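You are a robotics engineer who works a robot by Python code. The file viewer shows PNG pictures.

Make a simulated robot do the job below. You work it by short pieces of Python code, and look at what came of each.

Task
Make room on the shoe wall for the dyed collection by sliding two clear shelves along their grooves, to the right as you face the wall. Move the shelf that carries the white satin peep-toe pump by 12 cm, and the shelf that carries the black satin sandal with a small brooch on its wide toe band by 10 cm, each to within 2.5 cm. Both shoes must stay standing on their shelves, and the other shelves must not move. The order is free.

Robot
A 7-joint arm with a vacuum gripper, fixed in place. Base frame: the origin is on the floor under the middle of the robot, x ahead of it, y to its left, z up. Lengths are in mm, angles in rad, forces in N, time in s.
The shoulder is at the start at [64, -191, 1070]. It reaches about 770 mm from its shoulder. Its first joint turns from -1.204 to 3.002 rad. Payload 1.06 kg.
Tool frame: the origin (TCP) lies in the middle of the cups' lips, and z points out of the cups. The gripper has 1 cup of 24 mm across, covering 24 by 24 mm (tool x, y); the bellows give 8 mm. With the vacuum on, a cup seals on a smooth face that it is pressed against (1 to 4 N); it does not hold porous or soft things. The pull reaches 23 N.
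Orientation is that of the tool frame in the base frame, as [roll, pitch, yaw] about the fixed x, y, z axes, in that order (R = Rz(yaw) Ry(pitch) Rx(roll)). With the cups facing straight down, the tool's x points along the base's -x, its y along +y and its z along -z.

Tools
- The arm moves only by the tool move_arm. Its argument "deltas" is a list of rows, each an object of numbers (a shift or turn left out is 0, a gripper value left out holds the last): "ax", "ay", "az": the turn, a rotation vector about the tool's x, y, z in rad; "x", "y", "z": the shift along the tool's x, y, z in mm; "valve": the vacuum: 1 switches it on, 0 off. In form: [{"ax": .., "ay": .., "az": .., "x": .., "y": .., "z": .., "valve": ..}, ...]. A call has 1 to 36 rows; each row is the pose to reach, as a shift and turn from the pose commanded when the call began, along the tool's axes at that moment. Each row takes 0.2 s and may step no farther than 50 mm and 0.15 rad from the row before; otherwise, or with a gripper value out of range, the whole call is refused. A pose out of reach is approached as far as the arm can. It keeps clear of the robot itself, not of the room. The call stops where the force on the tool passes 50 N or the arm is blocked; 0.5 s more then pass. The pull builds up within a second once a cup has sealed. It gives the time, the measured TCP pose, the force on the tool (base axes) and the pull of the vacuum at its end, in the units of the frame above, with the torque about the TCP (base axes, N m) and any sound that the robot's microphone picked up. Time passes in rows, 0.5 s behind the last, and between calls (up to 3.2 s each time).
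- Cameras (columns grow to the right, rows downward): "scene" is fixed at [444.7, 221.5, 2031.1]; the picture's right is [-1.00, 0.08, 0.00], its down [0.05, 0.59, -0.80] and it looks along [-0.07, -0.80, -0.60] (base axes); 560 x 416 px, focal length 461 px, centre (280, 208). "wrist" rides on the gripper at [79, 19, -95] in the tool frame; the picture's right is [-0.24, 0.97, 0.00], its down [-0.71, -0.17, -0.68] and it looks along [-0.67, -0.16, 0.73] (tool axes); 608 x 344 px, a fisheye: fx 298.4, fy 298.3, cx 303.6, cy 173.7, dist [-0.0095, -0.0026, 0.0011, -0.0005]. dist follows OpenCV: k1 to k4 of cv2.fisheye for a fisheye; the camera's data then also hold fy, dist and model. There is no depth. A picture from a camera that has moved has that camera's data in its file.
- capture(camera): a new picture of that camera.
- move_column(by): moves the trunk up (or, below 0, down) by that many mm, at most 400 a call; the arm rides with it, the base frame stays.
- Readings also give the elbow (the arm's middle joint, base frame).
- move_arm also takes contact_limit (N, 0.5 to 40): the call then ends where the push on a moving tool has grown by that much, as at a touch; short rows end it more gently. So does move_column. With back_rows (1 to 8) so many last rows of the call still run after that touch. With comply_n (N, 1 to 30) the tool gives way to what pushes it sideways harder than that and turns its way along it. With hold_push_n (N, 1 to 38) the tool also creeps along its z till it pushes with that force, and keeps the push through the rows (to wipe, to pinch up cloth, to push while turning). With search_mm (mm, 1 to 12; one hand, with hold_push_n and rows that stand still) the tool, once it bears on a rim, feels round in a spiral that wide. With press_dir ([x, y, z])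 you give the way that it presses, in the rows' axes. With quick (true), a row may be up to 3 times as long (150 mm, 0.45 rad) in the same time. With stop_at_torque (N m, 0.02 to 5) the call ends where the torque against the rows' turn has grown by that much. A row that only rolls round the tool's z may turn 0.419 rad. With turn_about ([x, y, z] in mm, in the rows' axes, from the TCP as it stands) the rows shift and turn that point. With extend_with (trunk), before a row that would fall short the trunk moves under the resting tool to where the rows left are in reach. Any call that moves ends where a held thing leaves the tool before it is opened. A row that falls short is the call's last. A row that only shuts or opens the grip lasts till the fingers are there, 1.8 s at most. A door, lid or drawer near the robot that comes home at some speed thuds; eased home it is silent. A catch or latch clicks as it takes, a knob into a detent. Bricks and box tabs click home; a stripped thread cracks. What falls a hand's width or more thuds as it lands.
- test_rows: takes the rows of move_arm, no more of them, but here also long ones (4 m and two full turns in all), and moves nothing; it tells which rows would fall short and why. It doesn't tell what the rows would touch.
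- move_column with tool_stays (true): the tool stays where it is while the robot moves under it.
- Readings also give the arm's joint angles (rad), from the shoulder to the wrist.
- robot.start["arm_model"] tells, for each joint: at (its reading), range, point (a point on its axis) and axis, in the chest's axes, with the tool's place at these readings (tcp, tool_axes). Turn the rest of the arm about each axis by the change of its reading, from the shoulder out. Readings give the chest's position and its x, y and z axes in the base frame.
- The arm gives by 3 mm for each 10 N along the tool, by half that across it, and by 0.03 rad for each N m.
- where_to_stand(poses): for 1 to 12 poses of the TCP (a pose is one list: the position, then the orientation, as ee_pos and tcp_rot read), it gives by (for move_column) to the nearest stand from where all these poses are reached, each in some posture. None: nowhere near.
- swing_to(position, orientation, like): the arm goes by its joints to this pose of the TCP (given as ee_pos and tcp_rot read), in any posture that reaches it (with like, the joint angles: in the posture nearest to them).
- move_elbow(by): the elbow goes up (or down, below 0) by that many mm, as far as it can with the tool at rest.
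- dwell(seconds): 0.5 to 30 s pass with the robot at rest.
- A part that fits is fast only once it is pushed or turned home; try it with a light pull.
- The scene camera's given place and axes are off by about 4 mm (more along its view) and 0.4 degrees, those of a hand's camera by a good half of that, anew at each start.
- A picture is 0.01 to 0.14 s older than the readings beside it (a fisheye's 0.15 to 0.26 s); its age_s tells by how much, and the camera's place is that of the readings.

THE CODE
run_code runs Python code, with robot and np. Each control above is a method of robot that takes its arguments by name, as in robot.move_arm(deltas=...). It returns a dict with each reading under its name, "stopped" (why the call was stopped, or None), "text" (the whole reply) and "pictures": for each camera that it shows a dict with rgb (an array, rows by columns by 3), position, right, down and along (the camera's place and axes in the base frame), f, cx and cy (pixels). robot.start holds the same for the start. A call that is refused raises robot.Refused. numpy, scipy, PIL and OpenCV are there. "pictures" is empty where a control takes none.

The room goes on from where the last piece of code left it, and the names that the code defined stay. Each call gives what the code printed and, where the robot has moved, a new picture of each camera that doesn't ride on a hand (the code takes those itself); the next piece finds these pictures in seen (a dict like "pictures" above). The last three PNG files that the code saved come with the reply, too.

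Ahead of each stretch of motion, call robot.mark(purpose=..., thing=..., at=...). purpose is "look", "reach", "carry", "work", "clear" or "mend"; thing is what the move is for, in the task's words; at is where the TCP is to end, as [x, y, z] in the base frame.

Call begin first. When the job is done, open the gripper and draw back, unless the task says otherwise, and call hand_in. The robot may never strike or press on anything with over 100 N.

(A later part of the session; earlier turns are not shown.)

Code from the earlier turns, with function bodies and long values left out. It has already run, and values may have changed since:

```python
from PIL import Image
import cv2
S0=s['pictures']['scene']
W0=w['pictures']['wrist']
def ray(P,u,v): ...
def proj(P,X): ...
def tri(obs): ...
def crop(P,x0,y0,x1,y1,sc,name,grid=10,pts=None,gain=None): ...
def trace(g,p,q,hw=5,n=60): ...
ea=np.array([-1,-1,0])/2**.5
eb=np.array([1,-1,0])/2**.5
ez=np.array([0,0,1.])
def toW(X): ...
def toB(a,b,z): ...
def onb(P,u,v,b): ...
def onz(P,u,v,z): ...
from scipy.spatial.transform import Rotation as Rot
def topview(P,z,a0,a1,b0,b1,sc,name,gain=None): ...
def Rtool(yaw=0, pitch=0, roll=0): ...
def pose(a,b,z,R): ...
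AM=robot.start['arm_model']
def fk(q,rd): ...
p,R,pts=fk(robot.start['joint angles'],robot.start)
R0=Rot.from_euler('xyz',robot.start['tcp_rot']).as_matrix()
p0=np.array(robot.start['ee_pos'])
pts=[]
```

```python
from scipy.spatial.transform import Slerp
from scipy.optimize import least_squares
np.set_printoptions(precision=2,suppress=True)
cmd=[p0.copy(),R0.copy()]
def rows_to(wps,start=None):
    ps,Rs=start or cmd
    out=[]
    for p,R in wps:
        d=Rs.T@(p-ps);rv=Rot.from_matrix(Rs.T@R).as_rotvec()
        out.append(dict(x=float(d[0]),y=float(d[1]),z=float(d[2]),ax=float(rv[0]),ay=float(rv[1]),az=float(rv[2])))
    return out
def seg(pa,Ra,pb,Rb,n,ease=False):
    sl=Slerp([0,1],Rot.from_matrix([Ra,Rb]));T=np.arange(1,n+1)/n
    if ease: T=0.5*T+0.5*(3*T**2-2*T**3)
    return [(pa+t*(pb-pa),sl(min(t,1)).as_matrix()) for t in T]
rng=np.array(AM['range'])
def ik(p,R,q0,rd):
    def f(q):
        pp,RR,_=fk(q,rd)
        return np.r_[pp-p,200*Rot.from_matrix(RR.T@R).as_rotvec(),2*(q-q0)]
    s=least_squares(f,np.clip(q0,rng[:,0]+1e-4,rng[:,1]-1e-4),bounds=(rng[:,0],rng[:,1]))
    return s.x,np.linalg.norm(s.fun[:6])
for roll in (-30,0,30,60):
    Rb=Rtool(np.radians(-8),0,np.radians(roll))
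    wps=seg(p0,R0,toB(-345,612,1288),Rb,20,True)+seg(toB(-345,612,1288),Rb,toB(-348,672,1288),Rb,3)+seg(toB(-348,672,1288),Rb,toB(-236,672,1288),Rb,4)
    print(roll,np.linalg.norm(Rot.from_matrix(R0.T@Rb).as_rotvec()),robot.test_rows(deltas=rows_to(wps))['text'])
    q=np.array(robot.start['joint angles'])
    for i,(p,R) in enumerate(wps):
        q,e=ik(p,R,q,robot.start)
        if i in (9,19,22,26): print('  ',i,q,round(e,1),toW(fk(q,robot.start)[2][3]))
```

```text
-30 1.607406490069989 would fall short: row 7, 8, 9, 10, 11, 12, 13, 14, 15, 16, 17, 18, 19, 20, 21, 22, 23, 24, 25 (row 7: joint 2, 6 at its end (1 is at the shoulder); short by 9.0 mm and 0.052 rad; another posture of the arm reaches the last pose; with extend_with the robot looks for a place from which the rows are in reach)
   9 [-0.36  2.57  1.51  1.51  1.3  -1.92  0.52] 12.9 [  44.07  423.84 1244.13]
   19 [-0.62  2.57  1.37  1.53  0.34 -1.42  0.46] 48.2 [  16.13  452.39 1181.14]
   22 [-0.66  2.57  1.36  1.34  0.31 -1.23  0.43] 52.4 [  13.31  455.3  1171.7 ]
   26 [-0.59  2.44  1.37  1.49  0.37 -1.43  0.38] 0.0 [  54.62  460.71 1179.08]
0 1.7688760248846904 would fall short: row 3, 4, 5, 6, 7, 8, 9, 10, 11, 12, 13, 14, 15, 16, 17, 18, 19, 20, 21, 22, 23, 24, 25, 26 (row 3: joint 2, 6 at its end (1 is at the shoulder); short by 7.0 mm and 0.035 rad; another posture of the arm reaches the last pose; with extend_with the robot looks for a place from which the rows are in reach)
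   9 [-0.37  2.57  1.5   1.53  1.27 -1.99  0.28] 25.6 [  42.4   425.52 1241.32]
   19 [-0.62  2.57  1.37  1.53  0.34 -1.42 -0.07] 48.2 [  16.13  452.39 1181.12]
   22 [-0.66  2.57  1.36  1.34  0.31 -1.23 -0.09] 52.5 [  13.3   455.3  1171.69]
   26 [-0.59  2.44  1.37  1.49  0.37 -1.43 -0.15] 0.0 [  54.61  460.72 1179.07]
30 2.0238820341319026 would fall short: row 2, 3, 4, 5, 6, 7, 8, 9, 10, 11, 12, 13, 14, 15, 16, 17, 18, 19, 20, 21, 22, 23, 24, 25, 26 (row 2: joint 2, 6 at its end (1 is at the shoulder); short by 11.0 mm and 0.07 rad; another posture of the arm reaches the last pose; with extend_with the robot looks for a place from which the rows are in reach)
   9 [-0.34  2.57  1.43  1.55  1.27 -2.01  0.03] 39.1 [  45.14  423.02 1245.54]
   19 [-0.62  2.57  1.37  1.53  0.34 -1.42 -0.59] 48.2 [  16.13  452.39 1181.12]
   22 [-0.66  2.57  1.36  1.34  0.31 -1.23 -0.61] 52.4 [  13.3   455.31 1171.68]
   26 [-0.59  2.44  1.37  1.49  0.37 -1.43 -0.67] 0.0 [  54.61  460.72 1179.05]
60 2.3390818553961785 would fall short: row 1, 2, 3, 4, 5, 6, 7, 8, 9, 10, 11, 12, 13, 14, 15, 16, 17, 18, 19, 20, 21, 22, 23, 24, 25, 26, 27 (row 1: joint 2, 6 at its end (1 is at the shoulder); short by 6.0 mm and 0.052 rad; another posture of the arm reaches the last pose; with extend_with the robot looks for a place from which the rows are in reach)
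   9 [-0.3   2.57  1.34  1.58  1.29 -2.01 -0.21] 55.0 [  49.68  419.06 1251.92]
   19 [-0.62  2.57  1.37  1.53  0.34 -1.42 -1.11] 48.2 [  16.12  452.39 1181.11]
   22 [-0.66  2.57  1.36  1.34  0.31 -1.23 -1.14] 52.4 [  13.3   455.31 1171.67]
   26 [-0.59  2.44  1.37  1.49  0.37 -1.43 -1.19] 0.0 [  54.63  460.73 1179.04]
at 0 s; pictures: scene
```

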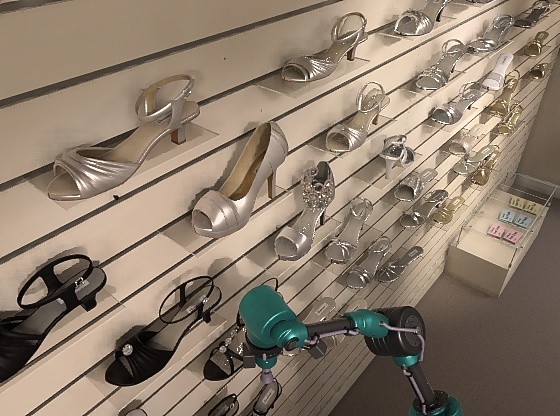

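```python
qs=np.array(robot.start['joint angles'])
def ik2(p,R,q,rd):
    for _ in range(4): q,e=ik(p,R,q,rd)
    return q,e
qq=np.array([-0.66,2.56,1.36,1.34,0.31,-1.23,0.43])
for pit in (-25,-15,0,10):
    print(pit,[(yaw,round(float(ik2(toB(-352,660,1288),Rtool(np.radians(yaw),np.radians(pit),0),qq,robot.start)[1]),1)) for yaw in (-15,-20,-25,-30,-35)])
# other branch
rs=np.random.RandomState(0);res=[]
for roll in (-45,0,90):
  for k in range(25):
    q=rs.uniform(rng[:,0],rng[:,1]);q[0]=rs.uniform(1.2,2.9);q[1]=rs.uniform(0,.8)
    pt=toB(-345,590,1288)
    q,e=ik2(pt,Rtool(np.radians(-8),0,np.radians(roll)),q,robot.start)
    if e<1:
        T=np.linspace(0,1,21);P=np.array([fk(qs+t*(q-qs),robot.start)[0] for t in T])
        d=(pt-p0)/np.linalg.norm(pt-p0);s=np.clip((P-p0)@d,0,np.linalg.norm(pt-p0))
        dev=np.linalg.norm(P-p0-s[:,None]*d,axis=1).max()
        res.append((dev,toW(P)[:,1].max(),P[:,2].min(),roll,q))
for r in sorted(res,key=lambda r:r[0])[:10]: print(np.array(r[:4]),r[4])
```

```text
-25 [(-15, 31.2), (-20, 21.7), (-25, 12.4), (-30, 3.6), (-35, 0.0)]
-15 [(-15, 32.5), (-20, 22.3), (-25, 12.4), (-30, 2.9), (-35, 0.0)]
0 [(-15, 39.5), (-20, 29.2), (-25, 19.3), (-30, 9.9), (-35, 1.0)]
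10 [(-15, 47.3), (-20, 37.6), (-25, 28.3), (-30, 19.5), (-35, 11.4)]
[ 380.75  848.62 1180.84   90.  ] [ 1.95 -0.05 -0.21  1.35  2.43  1.45  0.38]
[ 381.83  856.82 1191.86   90.  ] [ 2.16  0.21 -0.7   1.25  2.86  1.6   0.7 ]
[ 381.83  856.82 1191.86   90.  ] [ 2.16  0.21 -0.7   1.25  2.86  1.6   0.7 ]
[ 384.69  840.78 1160.1    90.  ] [ 1.91 -0.4   0.24  1.41  2.06  1.15  0.12]
[ 384.77  840.82 1160.09    0.  ] [ 1.91 -0.4   0.24  1.41  2.06  1.15  1.69]
[ 384.77  840.82 1160.09    0.  ] [ 1.91 -0.4   0.24  1.41  2.06  1.15  1.69]
[ 384.78  840.83 1160.1   -45.  ] [ 1.91 -0.4   0.24  1.41  2.06  1.15  2.48]
[ 384.78  840.83 1160.1   -45.  ] [ 1.91 -0.4   0.24  1.41  2.06  1.15  2.48]
[ 384.78  840.83 1160.1   -45.  ] [ 1.91 -0.4   0.24  1.41  2.06  1.15  2.48]
[452.19 730.66 919.63 -45.  ] [ 2.78  0.29 -2.18  1.35  0.72 -1.44  0.93]
at 0 s; pictures: none, as the robot has not moved
```

```python
rad=np.radians
for roll in (-75,-45):
  for yaw,pit in ((-33,-10),(-36,-10)):
    Rb=Rtool(rad(yaw),rad(pit),rad(roll))
    A=toB(-322,605,1279);Bp=toB(-352,655,1290);Cp=toB(-244,658,1290)
    wps=seg(p0,R0,A,Rb,18,True)+seg(A,Rb,Bp,Rb,3)+seg(Bp,Rb,Cp,Rb,4)
    print(roll,yaw,pit,np.linalg.norm(Rot.from_matrix(R0.T@Rb).as_rotvec()),robot.test_rows(deltas=rows_to(wps))['text'])
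    q=qs.copy()
    for i,(p,R) in enumerate(wps):
        q,e=ik(p,R,q,robot.start)
        if i in (3,6,9,13,17,20,24): print('  ',i,q,round(e,1),toW(fk(q,robot.start)[2][3]))
for pit in (-20,-10,0):
  for yaw in (0,-15):
    for a in (-140,-8):
        q1,e=ik2(toB(a,675,1492),Rtool(rad(yaw),rad(pit),rad(-45)),q,robot.start);print(pit,yaw,a,q1,round(e,1))
```

```text
-75 -33 -10 1.7418645970245226 every row is in reach
   3 [ 0.15  2.54  0.92  1.39  2.22 -1.72  0.55] 0.0 [ 122.48  361.91 1309.86]
   6 [ 0.18  2.51  0.88  1.6   1.98 -1.4   0.69] 0.0 [ 132.33  362.53 1307.81]
   9 [ 0.15  2.5   0.8   1.78  1.55 -1.09  0.97] 0.0 [ 131.61  370.21 1301.87]
   13 [-0.04  2.5   0.75  1.81  0.76 -0.96  1.46] 0.0 [ 101.69  402.37 1275.36]
   17 [-0.25  2.54  0.77  1.65  0.26 -0.98  1.74] 0.0 [  62.31  425.04 1246.21]
   20 [-0.58  2.57  1.18  1.3   0.2  -0.86  1.45] 0.1 [  19.25  451.2  1185.93]
   24 [-0.48  2.22  1.17  1.67  0.18 -0.89  1.38] 0.0 [ 125.06  462.43 1174.16]
-75 -36 -10 1.7435703087021892 every row is in reach
   3 [ 0.15  2.54  0.92  1.39  2.23 -1.72  0.55] 0.0 [ 123.38  362.55 1309.24]
   6 [ 0.18  2.5   0.89  1.6   1.98 -1.39  0.67] 0.0 [ 134.54  364.1  1306.19]
   9 [ 0.15  2.48  0.81  1.79  1.55 -1.07  0.94] 0.0 [ 135.61  373.   1298.79]
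   13 [-0.06  2.46  0.77  1.81  0.74 -0.92  1.43] 0.0 [ 107.93  407.69 1268.99]
   17 [-0.28  2.5   0.81  1.65  0.21 -0.93  1.72] 0.0 [  69.81  432.04 1237.11]
   20 [-0.48  2.57  1.    1.31  0.2  -0.77  1.59] 0.0 [  28.79  444.4  1205.3 ]
   24 [-0.34  2.22  0.97  1.66  0.16 -0.79  1.51] 0.0 [ 135.18  453.03 1193.38]
-45 -33 -10 1.8096460943961983 every row is in reach
   3 [ 0.14  2.57  0.92  1.39  2.19 -1.76  0.49] 0.0 [ 114.84  360.06 1312.17]
   6 [ 0.15  2.56  0.89  1.59  1.92 -1.47  0.55] 0.0 [ 118.78  359.47 1312.16]
   9 [ 0.13  2.55  0.81  1.77  1.51 -1.2   0.72] 0.0 [ 115.78  366.93 1306.82]
   13 [-0.04  2.54  0.72  1.8   0.78 -1.02  1.05] 0.0 [  91.67  395.62 1282.77]
   17 [-0.22  2.56  0.71  1.65  0.26 -0.97  1.26] 0.0 [  61.66  419.58 1253.43]
   20 [-0.58  2.57  1.18  1.3   0.2  -0.86  0.92] 0.1 [  19.21  451.22 1185.85]
   24 [-0.48  2.22  1.17  1.67  0.18 -0.89  0.85] 0.0 [ 125.02  462.47 1174.09]
-45 -36 -10 1.82226100843042 every row is in reach
   3 [ 0.14  2.56  0.92  1.39  2.19 -1.75  0.48] 0.0 [ 116.18  360.64 1311.6 ]
   6 [ 0.16  2.55  0.89  1.59  1.92 -1.46  0.54] 0.0 [ 121.76  360.99 1310.65]
   9 [ 0.13  2.53  0.82  1.77  1.5  -1.17  0.71] 0.0 [ 120.63  369.87 1303.88]
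   13 [-0.05  2.51  0.74  1.81  0.76 -0.98  1.03] 0.0 [  98.52  401.25 1276.73]
   17 [-0.24  2.52  0.76  1.65  0.22 -0.92  1.24] 0.0 [  69.43  426.82 1244.66]
   20 [-0.48  2.57  1.    1.31  0.2  -0.77  1.06] 0.0 [  28.77  444.41 1205.26]
   24 [-0.34  2.22  0.97  1.66  0.16 -0.79  0.98] 0.0 [ 135.16  453.05 1193.34]
-20 0 -140 [-0.12  2.53  0.95  1.15  0.43 -1.12  0.6 ] 0.0
-20 0 -8 [ 0.08  2.18  0.97  1.44  0.38 -1.1   0.43] 0.0
-20 -15 -140 [-0.07  2.41  0.97  1.26  0.45 -0.88  0.61] 0.0
-20 -15 -8 [ 0.12  2.09  1.    1.48  0.51 -0.85  0.35] 0.0
-10 0 -140 [-0.26  2.57  1.32  1.04  0.48 -1.24  0.3 ] 1.9
-10 0 -8 [ 0.1   2.26  1.    1.37  0.62 -1.19  0.29] 0.0
-10 -15 -140 [-0.05  2.47  1.03  1.2   0.74 -0.96  0.39] 0.0
-10 -15 -8 [ 0.14  2.16  1.05  1.42  0.78 -0.98  0.16] 0.0
0 0 -140 [-0.22  2.57  1.33  1.05  0.64 -1.3   0.22] 17.4
0 0 -8 [ 0.08  2.34  1.07  1.24  0.83 -1.29  0.15] 0.0
0 -15 -140 [-0.08  2.55  1.15  1.05  0.96 -1.08  0.15] 0.0
0 -15 -8 [ 0.11  2.24  1.16  1.29  0.99 -1.13 -0.01] 0.0
at 0 s; pictures: scene
```

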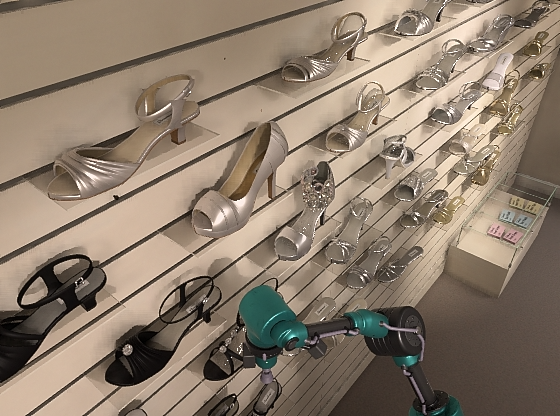

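```python
def go(wps,**kw):
    global cmd
    r=robot.move_arm(deltas=rows_to(wps),**kw)
    if r['stopped'] is None: cmd=[wps[-1][0].copy(),wps[-1][1].copy()]
    else: cmd=[np.array(r['ee_pos']),Rot.from_euler('xyz',r['tcp_rot']).as_matrix()]
    print(r['text']);print('stopped',r['stopped'],'W',toW(r['ee_pos']),'F',toW(r['contact_force']))
    return r
Rb=Rtool(rad(-34),rad(-10),rad(-60))
A=toB(-332,612,1282)
wps=seg(p0,R0,A,Rb,17,True)
t=robot.test_rows(deltas=rows_to(wps))['text'];print(t)
print('cam b max',max(toW(p+R@[79,19,-95])[1] for p,R in wps))
if t.startswith('every'):
    robot.mark(purpose='reach',thing='shelf that carries the black satin sandal with a small brooch',at=[float(x) for x in A])
    r=go(wps)
    W1=robot.capture(camera='wrist')['pictures']['wrist'];S1=robot.capture(camera='scene')['pictures']['scene']
    crop(W1,0,0,608,344,2.5,'a.png',grid=20,pts=[proj(W1,toB(*x)) for x in ((-325,641,1288),(-325,745,1288),(-70,641,1288))])
    crop(S1,60,270,280,416,6,'b.png')
```

```text
every row is in reach
cam b max 558.54169564115
time: 3.9
ee_pos: [668.4, -197.4, 1282.6]
tcp_rot: [-1.23, 1.019, -1.473]
contact_force: [0.0, -0.1, 0.6]
wrist_torque: [0.01, 0.0, 0.06]
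pull: 0.0
joint angles: [-0.374, 2.52, 0.925, 1.574, 0.229, -0.972, 1.37]
elbow: [273.8, -349.0, 1223.8]
joints allow a turn about the tool's z of: [2.269, -4.363]
trunk travel left (down, up): [-365.0, 127.0]
chest position: [46.6, 0.9, 1079.5]
chest axes: [[0.8796, -0.0001, -0.4758], [0.0, 1.0, -0.0001], [0.4758, 0.0001, 0.8796]]
stopped None W [-333.05  612.21 1282.6 ] F [0.07 0.07 0.6 ]
at 4 s; pictures: scene, a.png, b.png
```

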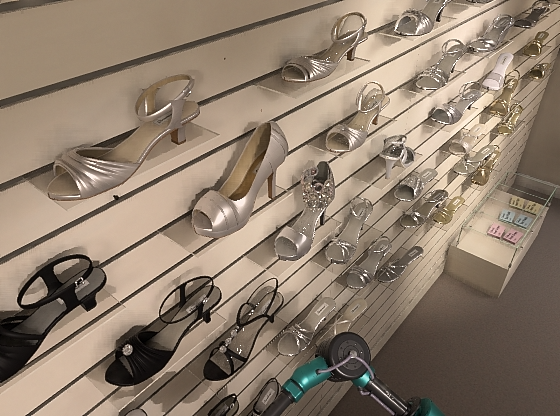

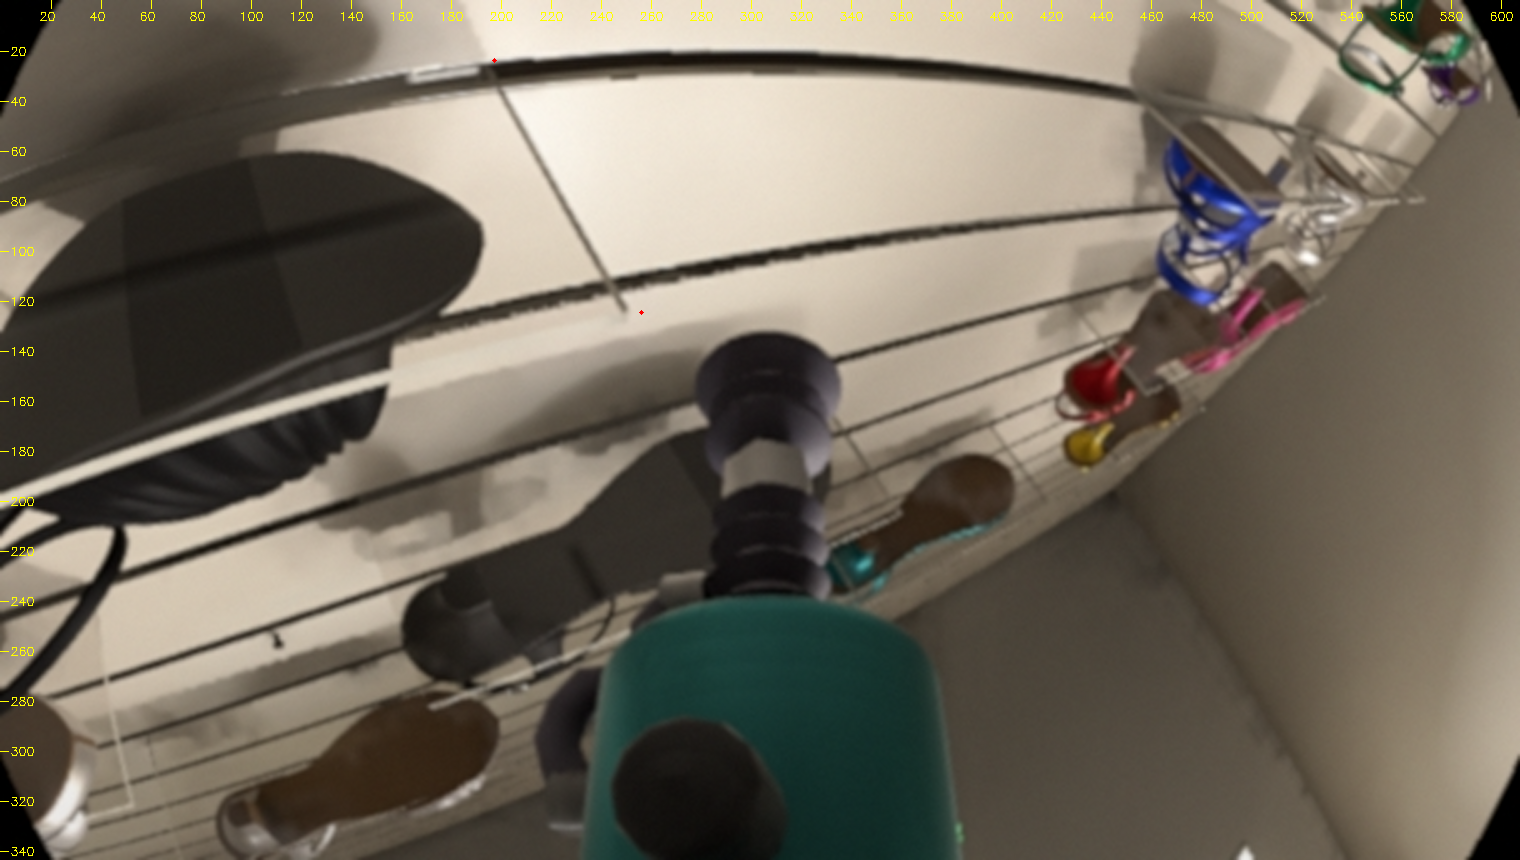

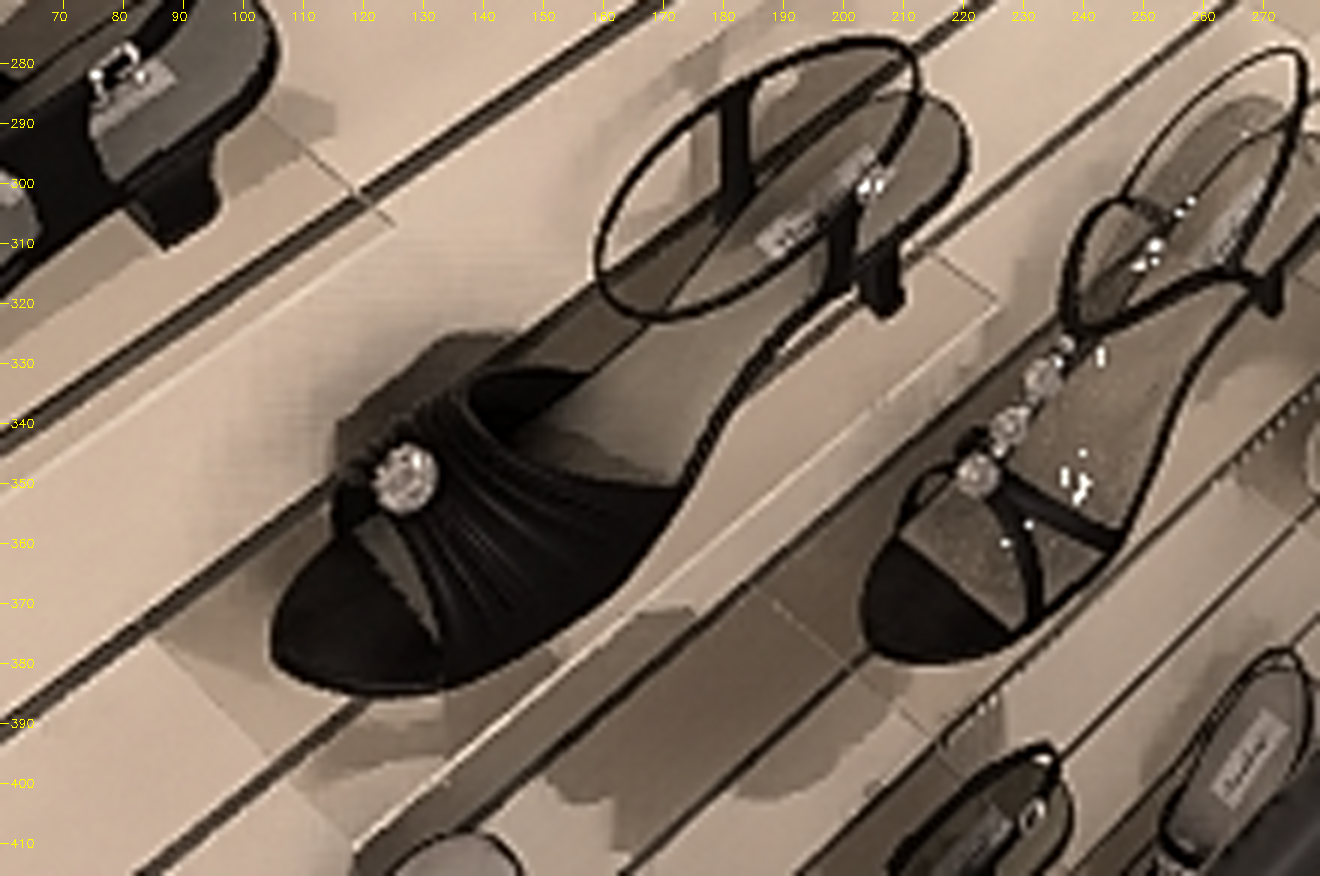

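```python
def corr(P):
    Q=dict(P);Q['position']=np.array(P['position'])-2.0*np.array(P['right'])+1.5*np.array(P['down']);return Q
print(proj(W1,r['ee_pos']),proj(corr(W1),r['ee_pos']))
R1=Rot.from_euler('xyz',r['tcp_rot']).as_matrix()
ring=[proj(corr(W1),np.array(r['ee_pos'])+R1@[12*np.cos(t),12*np.sin(t),0]) for t in np.linspace(0,6.28,24)]
crop(W1,200,80,360,200,8,'a.png',pts=ring)
for c in (lambda P:P,corr):
    X,e=tri([(c(W1),250,123.5),(S1,120.5,411)]);print(toW(X),e)
    X,e=tri([(c(W0),160,293),(S1,226.2,320)]);print(toW(X),e)
    X,e=tri([(c(W1),52.5,321.5),(S1,198,257.3)]);print('pump fl',toW(X),e)
    X,e=tri([(c(W1),172,282.5),(S1,125.5,307)]);print('leftblack fr',toW(X),e)
    print([onb(c(W1),250,123.5,b) for b in (639,641,643)])
```

```text
[303.44 159.41] [308.13 155.9 ]
[-321.52  640.03 1285.08] [array([ 1.3, -0.4]), array([ 0.2, -0.4])]
[ -68.98  641.55 1287.43] [array([ 0.4, -0.1]), array([ 0. , -0.2])]
pump fl [-115.94  642.14 1492.7 ] [array([ 0., -0.]), array([ 0., -0.])]
leftblack fr [-261.63  641.92 1493.46] [array([ 0.1, -0.1]), array([ 0.1, -0.1])]
[array([-320.19,  639.  , 1283.9 ]), array([-321.47,  641.  , 1286.27]), array([-322.74,  643.  , 1288.64])]
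[-320.62  639.74 1286.28] [array([ 3.8, -1. ]), array([ 0.6, -1.1])]
[ -68.51  641.43 1288.54] [array([ 1.7, -0.6]), array([ 0.2, -0.7])]
pump fl [-115.3   641.9  1492.34] [array([ 0.3, -0.5]), array([ 0.4, -0. ])]
leftblack fr [-260.59  641.7  1493.39] [array([ 0.8, -0.7]), array([ 0.8, -0.4])]
[array([-318.25,  639.  , 1285.53]), array([-319.53,  641.  , 1287.9 ]), array([-320.8 ,  643.  , 1290.27])]
at 4 s; pictures: a.png
```

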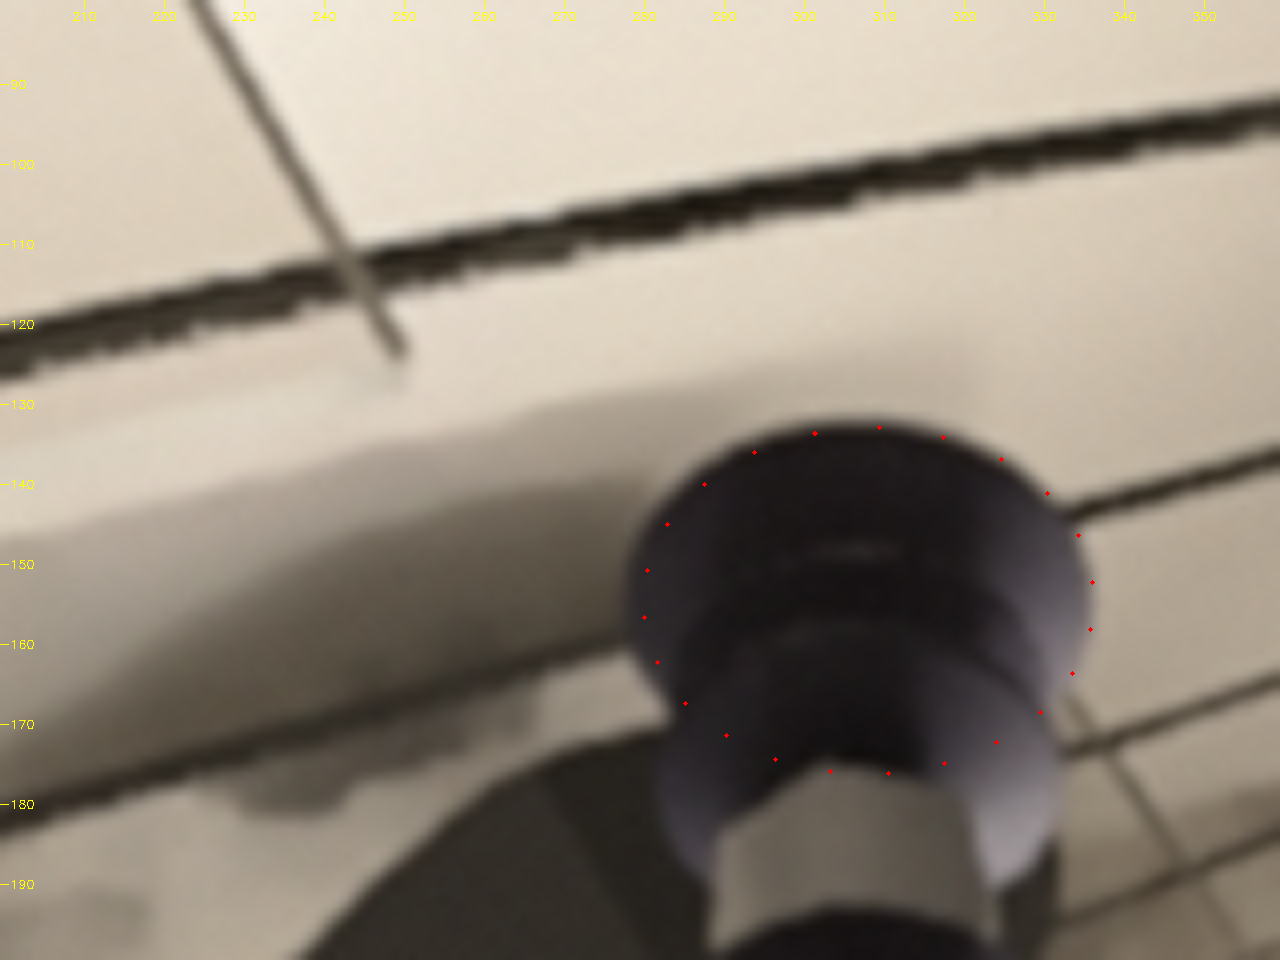

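```python
path=[(-336,622,1284.5),(-343,635,1287.5),(-349,647,1290.5),(-350,654,1292),(-346,656,1292.5),(-341,656,1292.5),(-336,656,1292.5),(-326,656,1292.5),(-310,656,1292.5)]
wps=[(toB(*p),Rb) for p in path]
t=robot.test_rows(deltas=rows_to(wps))['text'];print(t)
if t.startswith('every'):
    robot.mark(purpose='work',thing='shelf that carries the black satin sandal with a small brooch',at=[float(x) for x in toB(-239,656,1292.5)])
    r=go(wps,contact_limit=20)
    W2=robot.capture(camera='wrist')['pictures']['wrist'];S2=robot.capture(camera='scene')['pictures']['scene']
    crop(W2,0,0,608,344,2.5,'a.png',grid=20)
    Image.fromarray(np.vstack([topview(P,1288,-380,120,600,780,3,None,gain=(20,230)) for P in (S1,S2)])).save('b.png')
```

```text
every row is in reach
time: 7.8
ee_pos: [684.7, -243.0, 1291.6]
tcp_rot: [-1.233, 1.017, -1.473]
contact_force: [1.3, 0.6, -1.6]
wrist_torque: [-0.01, 0.01, -0.02]
pull: 0.1
joint angles: [-0.494, 2.433, 1.103, 1.466, 0.188, -0.862, 1.216]
elbow: [277.3, -366.8, 1193.8]
joints allow a turn about the tool's z of: [2.443, -4.538]
trunk travel left (down, up): [-365.0, 127.0]
chest position: [47.2, 1.0, 1079.1]
chest axes: [[0.879, 0.0, -0.4768], [0.0, 1.0, -0.0001], [0.4768, 0.0001, 0.879]]
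stopped None W [-312.33  655.98 1291.6 ] F [-1.34  0.49 -1.6 ]
at 8 s; pictures: scene, a.png, b.png
```

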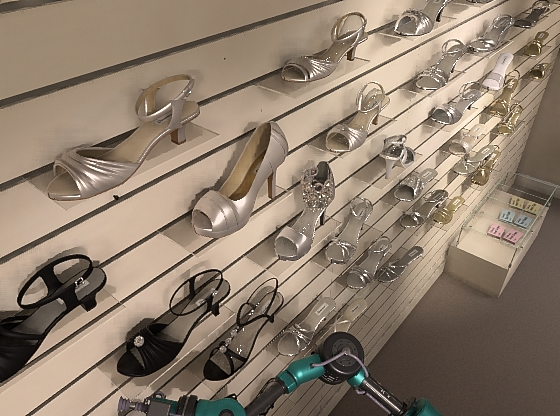

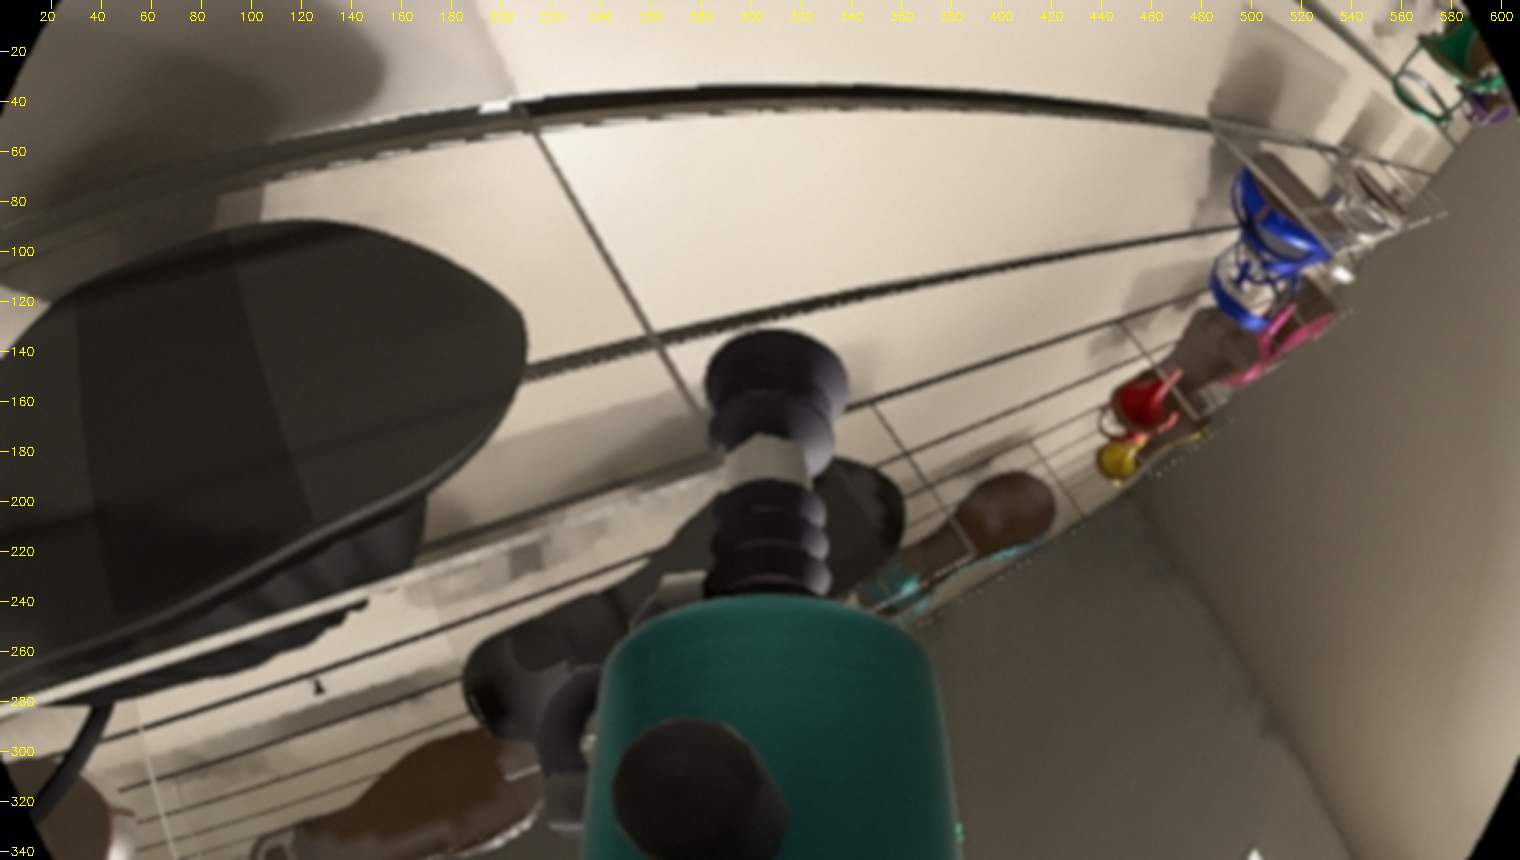

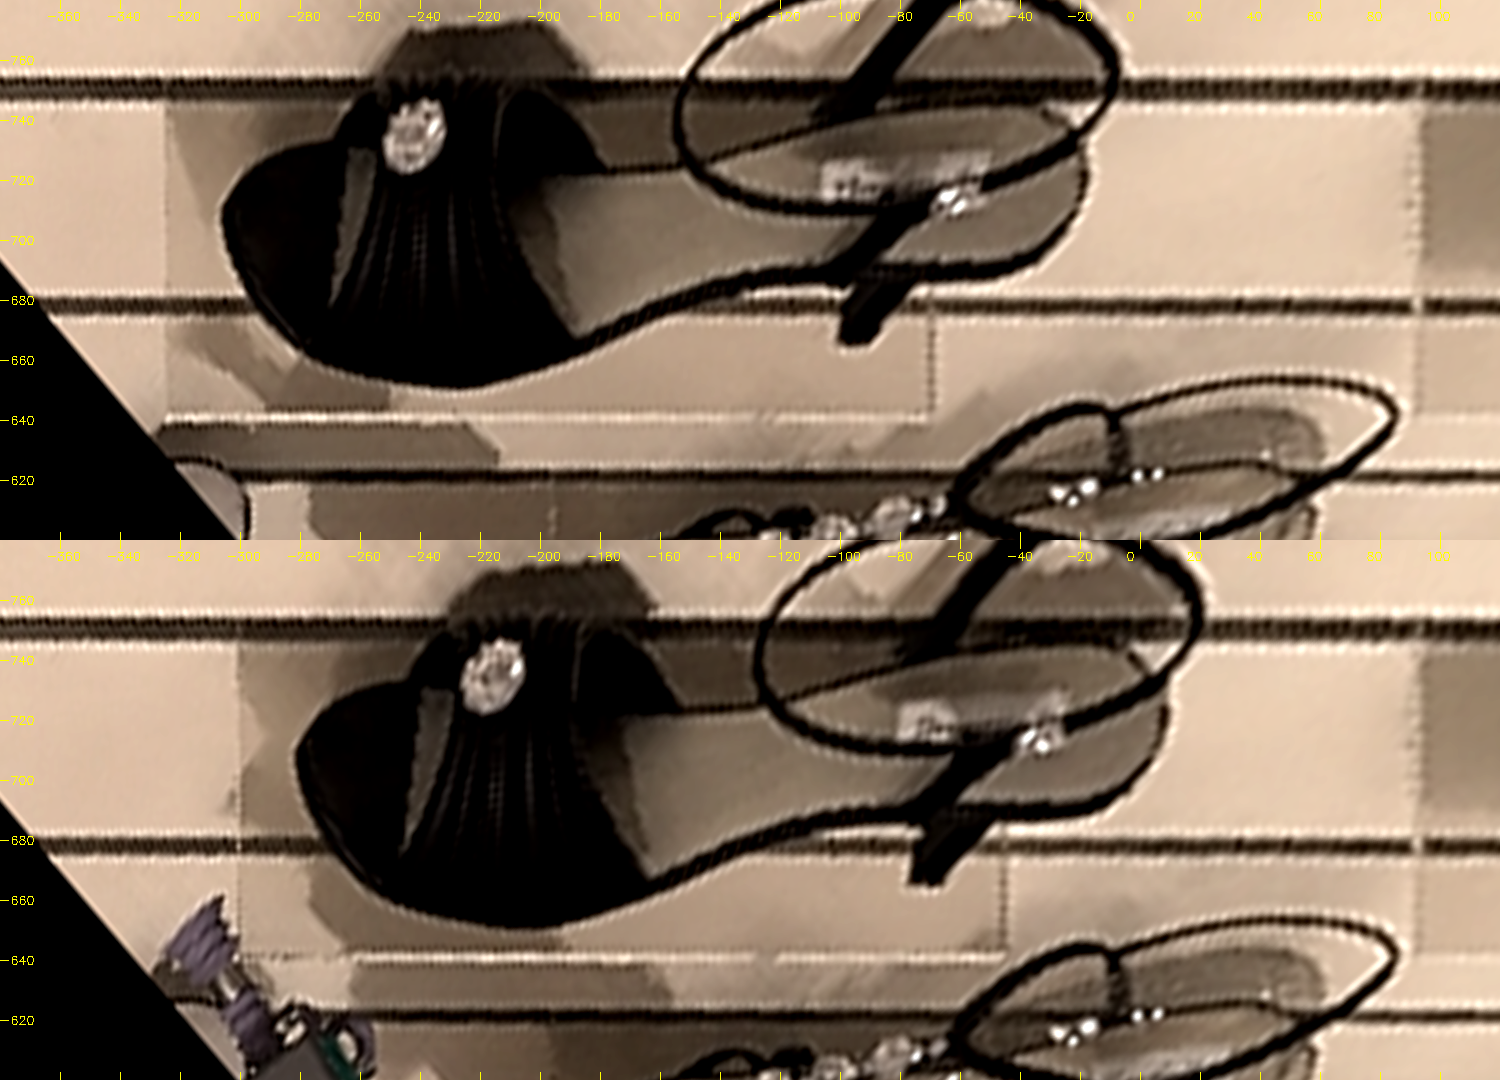

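```python
wps=[(toB(a,656,1294),Rb) for a in np.linspace(-310,-234.5,17)[1:]]
r=go(wps,contact_limit=12)
W3=robot.capture(camera='wrist')['pictures']['wrist'];S3=robot.capture(camera='scene')['pictures']['scene']
crop(W3,0,0,608,344,2.5,'a.png',grid=20)
Image.fromarray(np.vstack([topview(P,1288,-380,120,600,780,3,None,gain=(20,230)) for P in (S1,S3)])).save('b.png')
```

```text
time: 11.4
ee_pos: [630.6, -297.2, 1293.5]
tcp_rot: [-1.233, 1.017, -1.473]
contact_force: [2.1, 2.0, -0.1]
wrist_torque: [0.02, -0.01, -0.05]
pull: 0.0
joint angles: [-0.394, 2.199, 1.079, 1.695, 0.183, -0.86, 1.152]
elbow: [228.4, -420.5, 1183.6]
joints allow a turn about the tool's z of: [2.443, -4.887]
trunk travel left (down, up): [-365.0, 127.0]
chest position: [46.9, 1.2, 1079.1]
chest axes: [[0.8791, -0.0002, -0.4766], [0.0, 1.0, -0.0004], [0.4766, 0.0004, 0.8791]]
stopped None W [-235.75  656.05 1293.5 ] F [-2.9   0.07 -0.1 ]
at 11 s; pictures: scene, a.png, b.png
```

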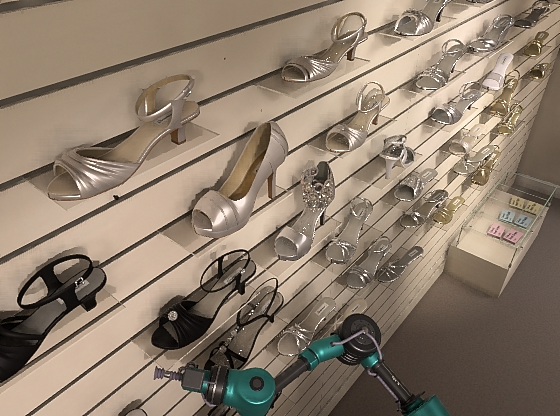

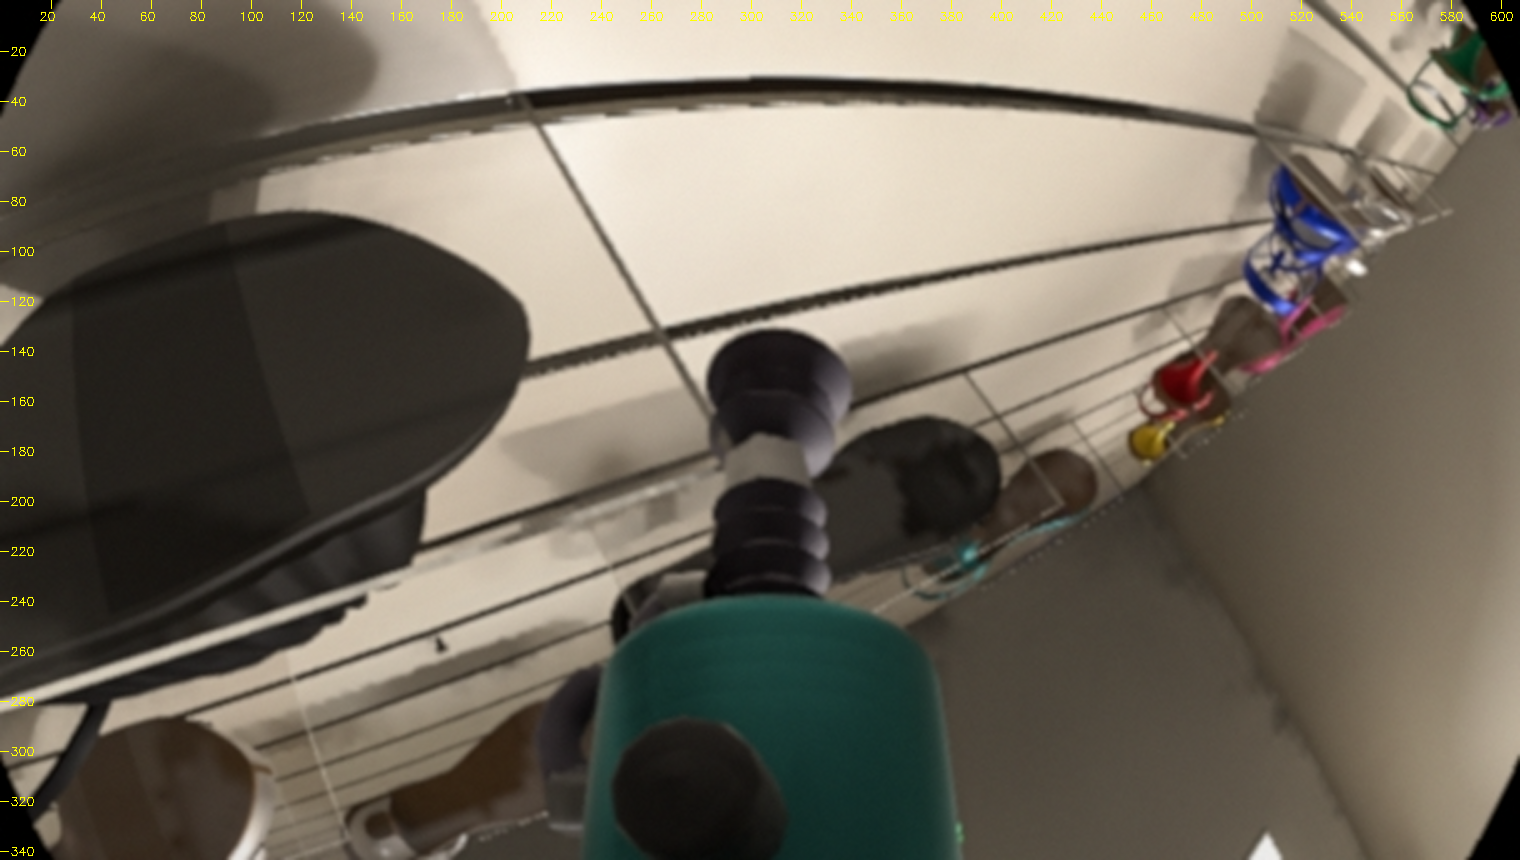

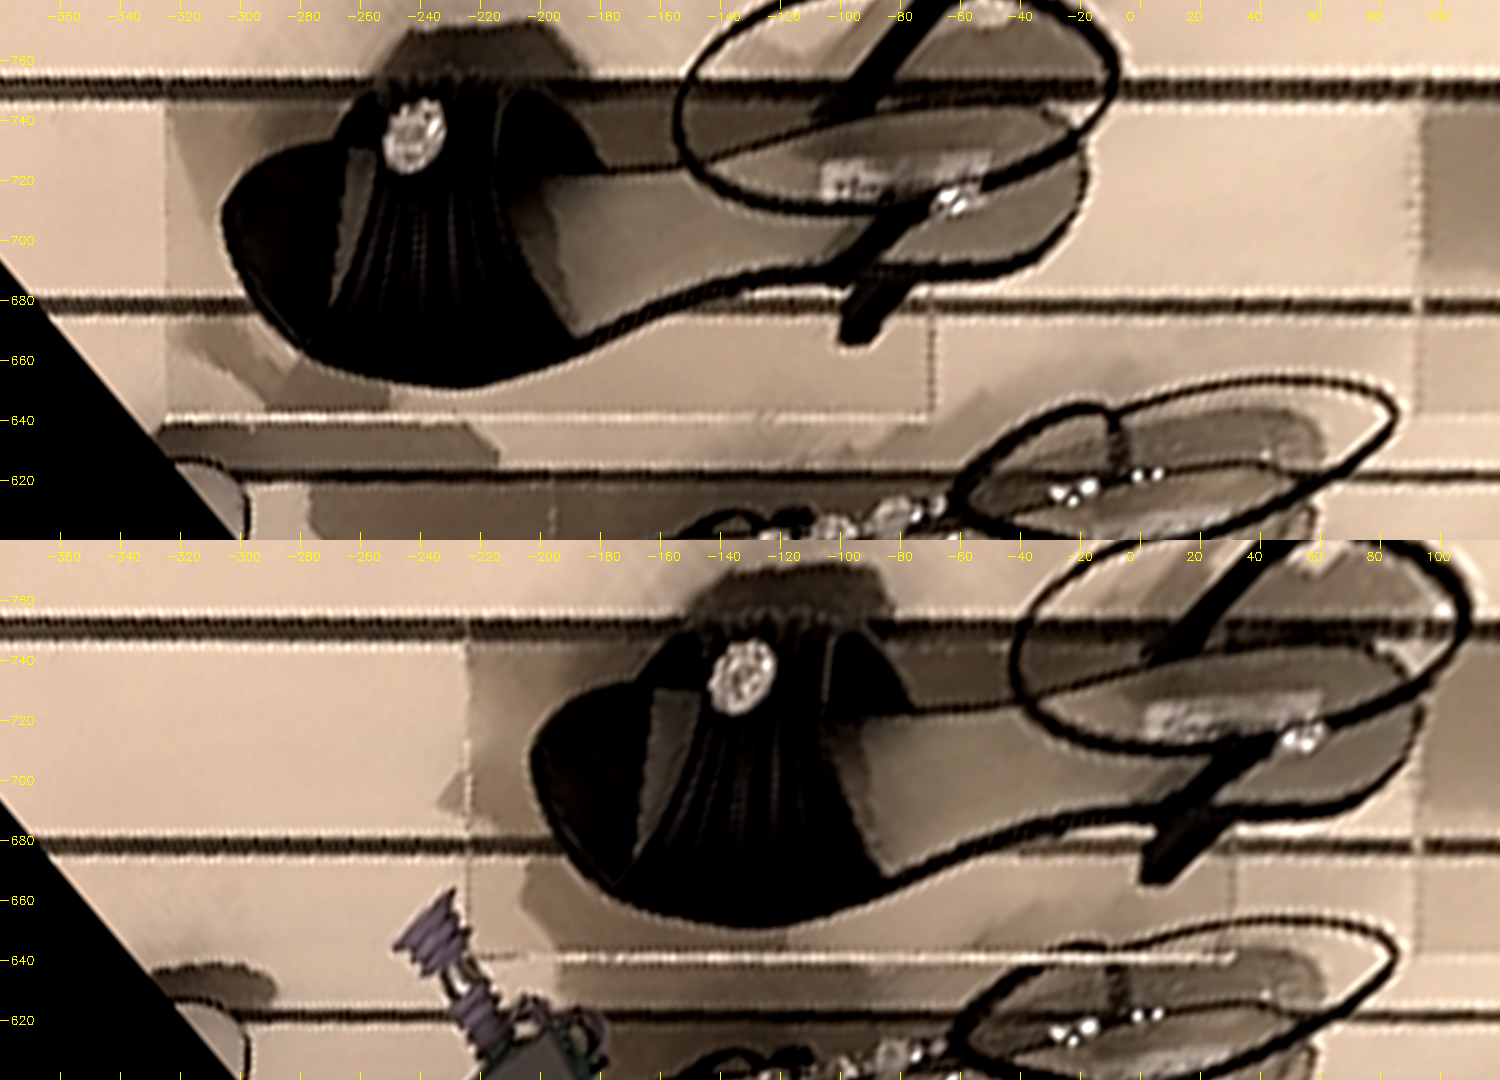

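```python
path=[(-241,655,1294),(-246,644,1294),(-244,626,1298),(-235,610,1316),(-218,602,1346),(-197,599,1380),(-176,599,1414),(-158,602,1446),(-146,609,1472),(-141,620,1488),(-142,634,1495),(-143,647,1497),(-142,656,1497.5)]
wps=[(toB(*p),Rb) for p in path]
t=robot.test_rows(deltas=rows_to(wps+[(toB(a,657,1497.5),Rb) for a in (-100,-50,-5)]))['text'];print(t)
q=np.array(r['joint angles'])
for p,R in wps+[(toB(a,657,1497.5),Rb) for a in (-100,-50,-5)]:
    q,e=ik(p,R,q,r);J=fk(q,r)[2];print(q,round(e,1),toW(J[3]),toW(J[5]))
if t.startswith('every'):
    robot.mark(purpose='reach',thing='shelf that carries the white satin peep-toe pump',at=[float(x) for x in wps[-1][0]])
    r=go(wps)
    W4=robot.capture(camera='wrist')['pictures']['wrist'];S4=robot.capture(camera='scene')['pictures']['scene']
    crop(W4,0,0,608,344,2.5,'a.png',grid=20,pts=[proj(corr(W4),toB(*x)) for x in ((-115,642,1491),(-115,745,1491))])
    Image.fromarray(np.vstack([topview(P,1492,-180,360,600,780,3,None,gain=(20,230)) for P in (S1,S4)])).save('b.png')
```

```text
every row is in reach
[-0.4   2.21  1.08  1.68  0.19 -0.86  1.16] 0.0 [ 131.98  457.08 1184.69] [-140.15  505.64 1262.3 ]
[-0.39  2.22  1.08  1.71  0.19 -0.9   1.16] 0.0 [ 129.39  456.37 1187.31] [-145.15  494.65 1262.3 ]
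[-0.37  2.22  1.08  1.78  0.22 -0.96  1.15] 0.0 [ 133.22  454.12 1191.12] [-143.15  476.65 1266.3 ]
[-0.31  2.21  1.09  1.83  0.28 -0.99  1.1 ] 0.0 [ 140.37  449.19 1199.08] [-134.15  460.65 1284.29]
[-0.23  2.2   1.11  1.84  0.38 -0.99  1.02] 0.0 [ 150.82  442.1  1208.68] [-117.15  452.65 1314.28]
[-0.15  2.19  1.13  1.81  0.5  -0.98  0.91] 0.0 [ 161.25  434.1  1218.17] [ -96.15  449.65 1348.27]
[-0.08  2.19  1.14  1.76  0.61 -0.95  0.8 ] 0.0 [ 168.51  425.92 1227.89] [ -75.16  449.65 1382.26]
[-0.03  2.21  1.16  1.68  0.72 -0.93  0.69] 0.0 [ 170.73  418.11 1238.36] [ -57.16  452.65 1414.25]
[ 0.01  2.24  1.17  1.58  0.82 -0.9   0.6 ] 0.0 [ 167.4   411.86 1248.34] [ -45.16  459.65 1440.24]
[ 0.01  2.28  1.17  1.49  0.88 -0.86  0.53] 0.0 [ 160.43  408.54 1255.4 ] [ -40.16  470.65 1456.23]
[-0.01  2.31  1.17  1.4   0.91 -0.81  0.48] 0.0 [ 151.26  408.06 1259.26] [ -41.16  484.65 1463.23]
[-0.03  2.33  1.17  1.34  0.93 -0.78  0.45] 0.0 [ 144.2   408.87 1260.47] [ -42.16  497.65 1465.23]
[-0.04  2.34  1.17  1.3   0.95 -0.75  0.43] 0.0 [ 140.66  409.65 1260.53] [ -41.17  506.65 1465.73]
[ 0.02  2.24  1.17  1.36  1.   -0.77  0.34] 0.0 [ 169.95  409.5  1250.24] [   0.83  507.65 1465.72]
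[ 0.1   2.14  1.18  1.42  1.07 -0.8   0.22] 0.0 [ 199.81  407.43 1236.47] [  50.82  507.65 1465.71]
[ 0.16  2.07  1.2   1.43  1.14 -0.84  0.1 ] 0.0 [ 221.63  404.57 1223.93] [  95.81  507.64 1465.7 ]
time: 14.4
ee_pos: [565.7, -362.5, 1498.5]
tcp_rot: [-1.232, 1.02, -1.476]
contact_force: [0.1, -0.4, -0.1]
wrist_torque: [0.01, 0.04, -0.02]
pull: 0.0
joint angles: [-0.035, 2.344, 1.162, 1.299, 0.942, -0.754, 0.436]
elbow: [191.2, -389.1, 1260.2]
joints allow a turn about the tool's z of: [2.967, -3.84]
trunk travel left (down, up): [-365.0, 127.0]
chest position: [47.0, 0.8, 1078.9]
chest axes: [[0.879, 0.0, -0.4769], [0.0, 1.0, 0.0], [0.4769, 0.0, 0.879]]
stopped None W [-143.68  656.34 1498.5 ] F [ 0.21  0.35 -0.1 ]
at 14 s; pictures: scene, a.png, b.png
```

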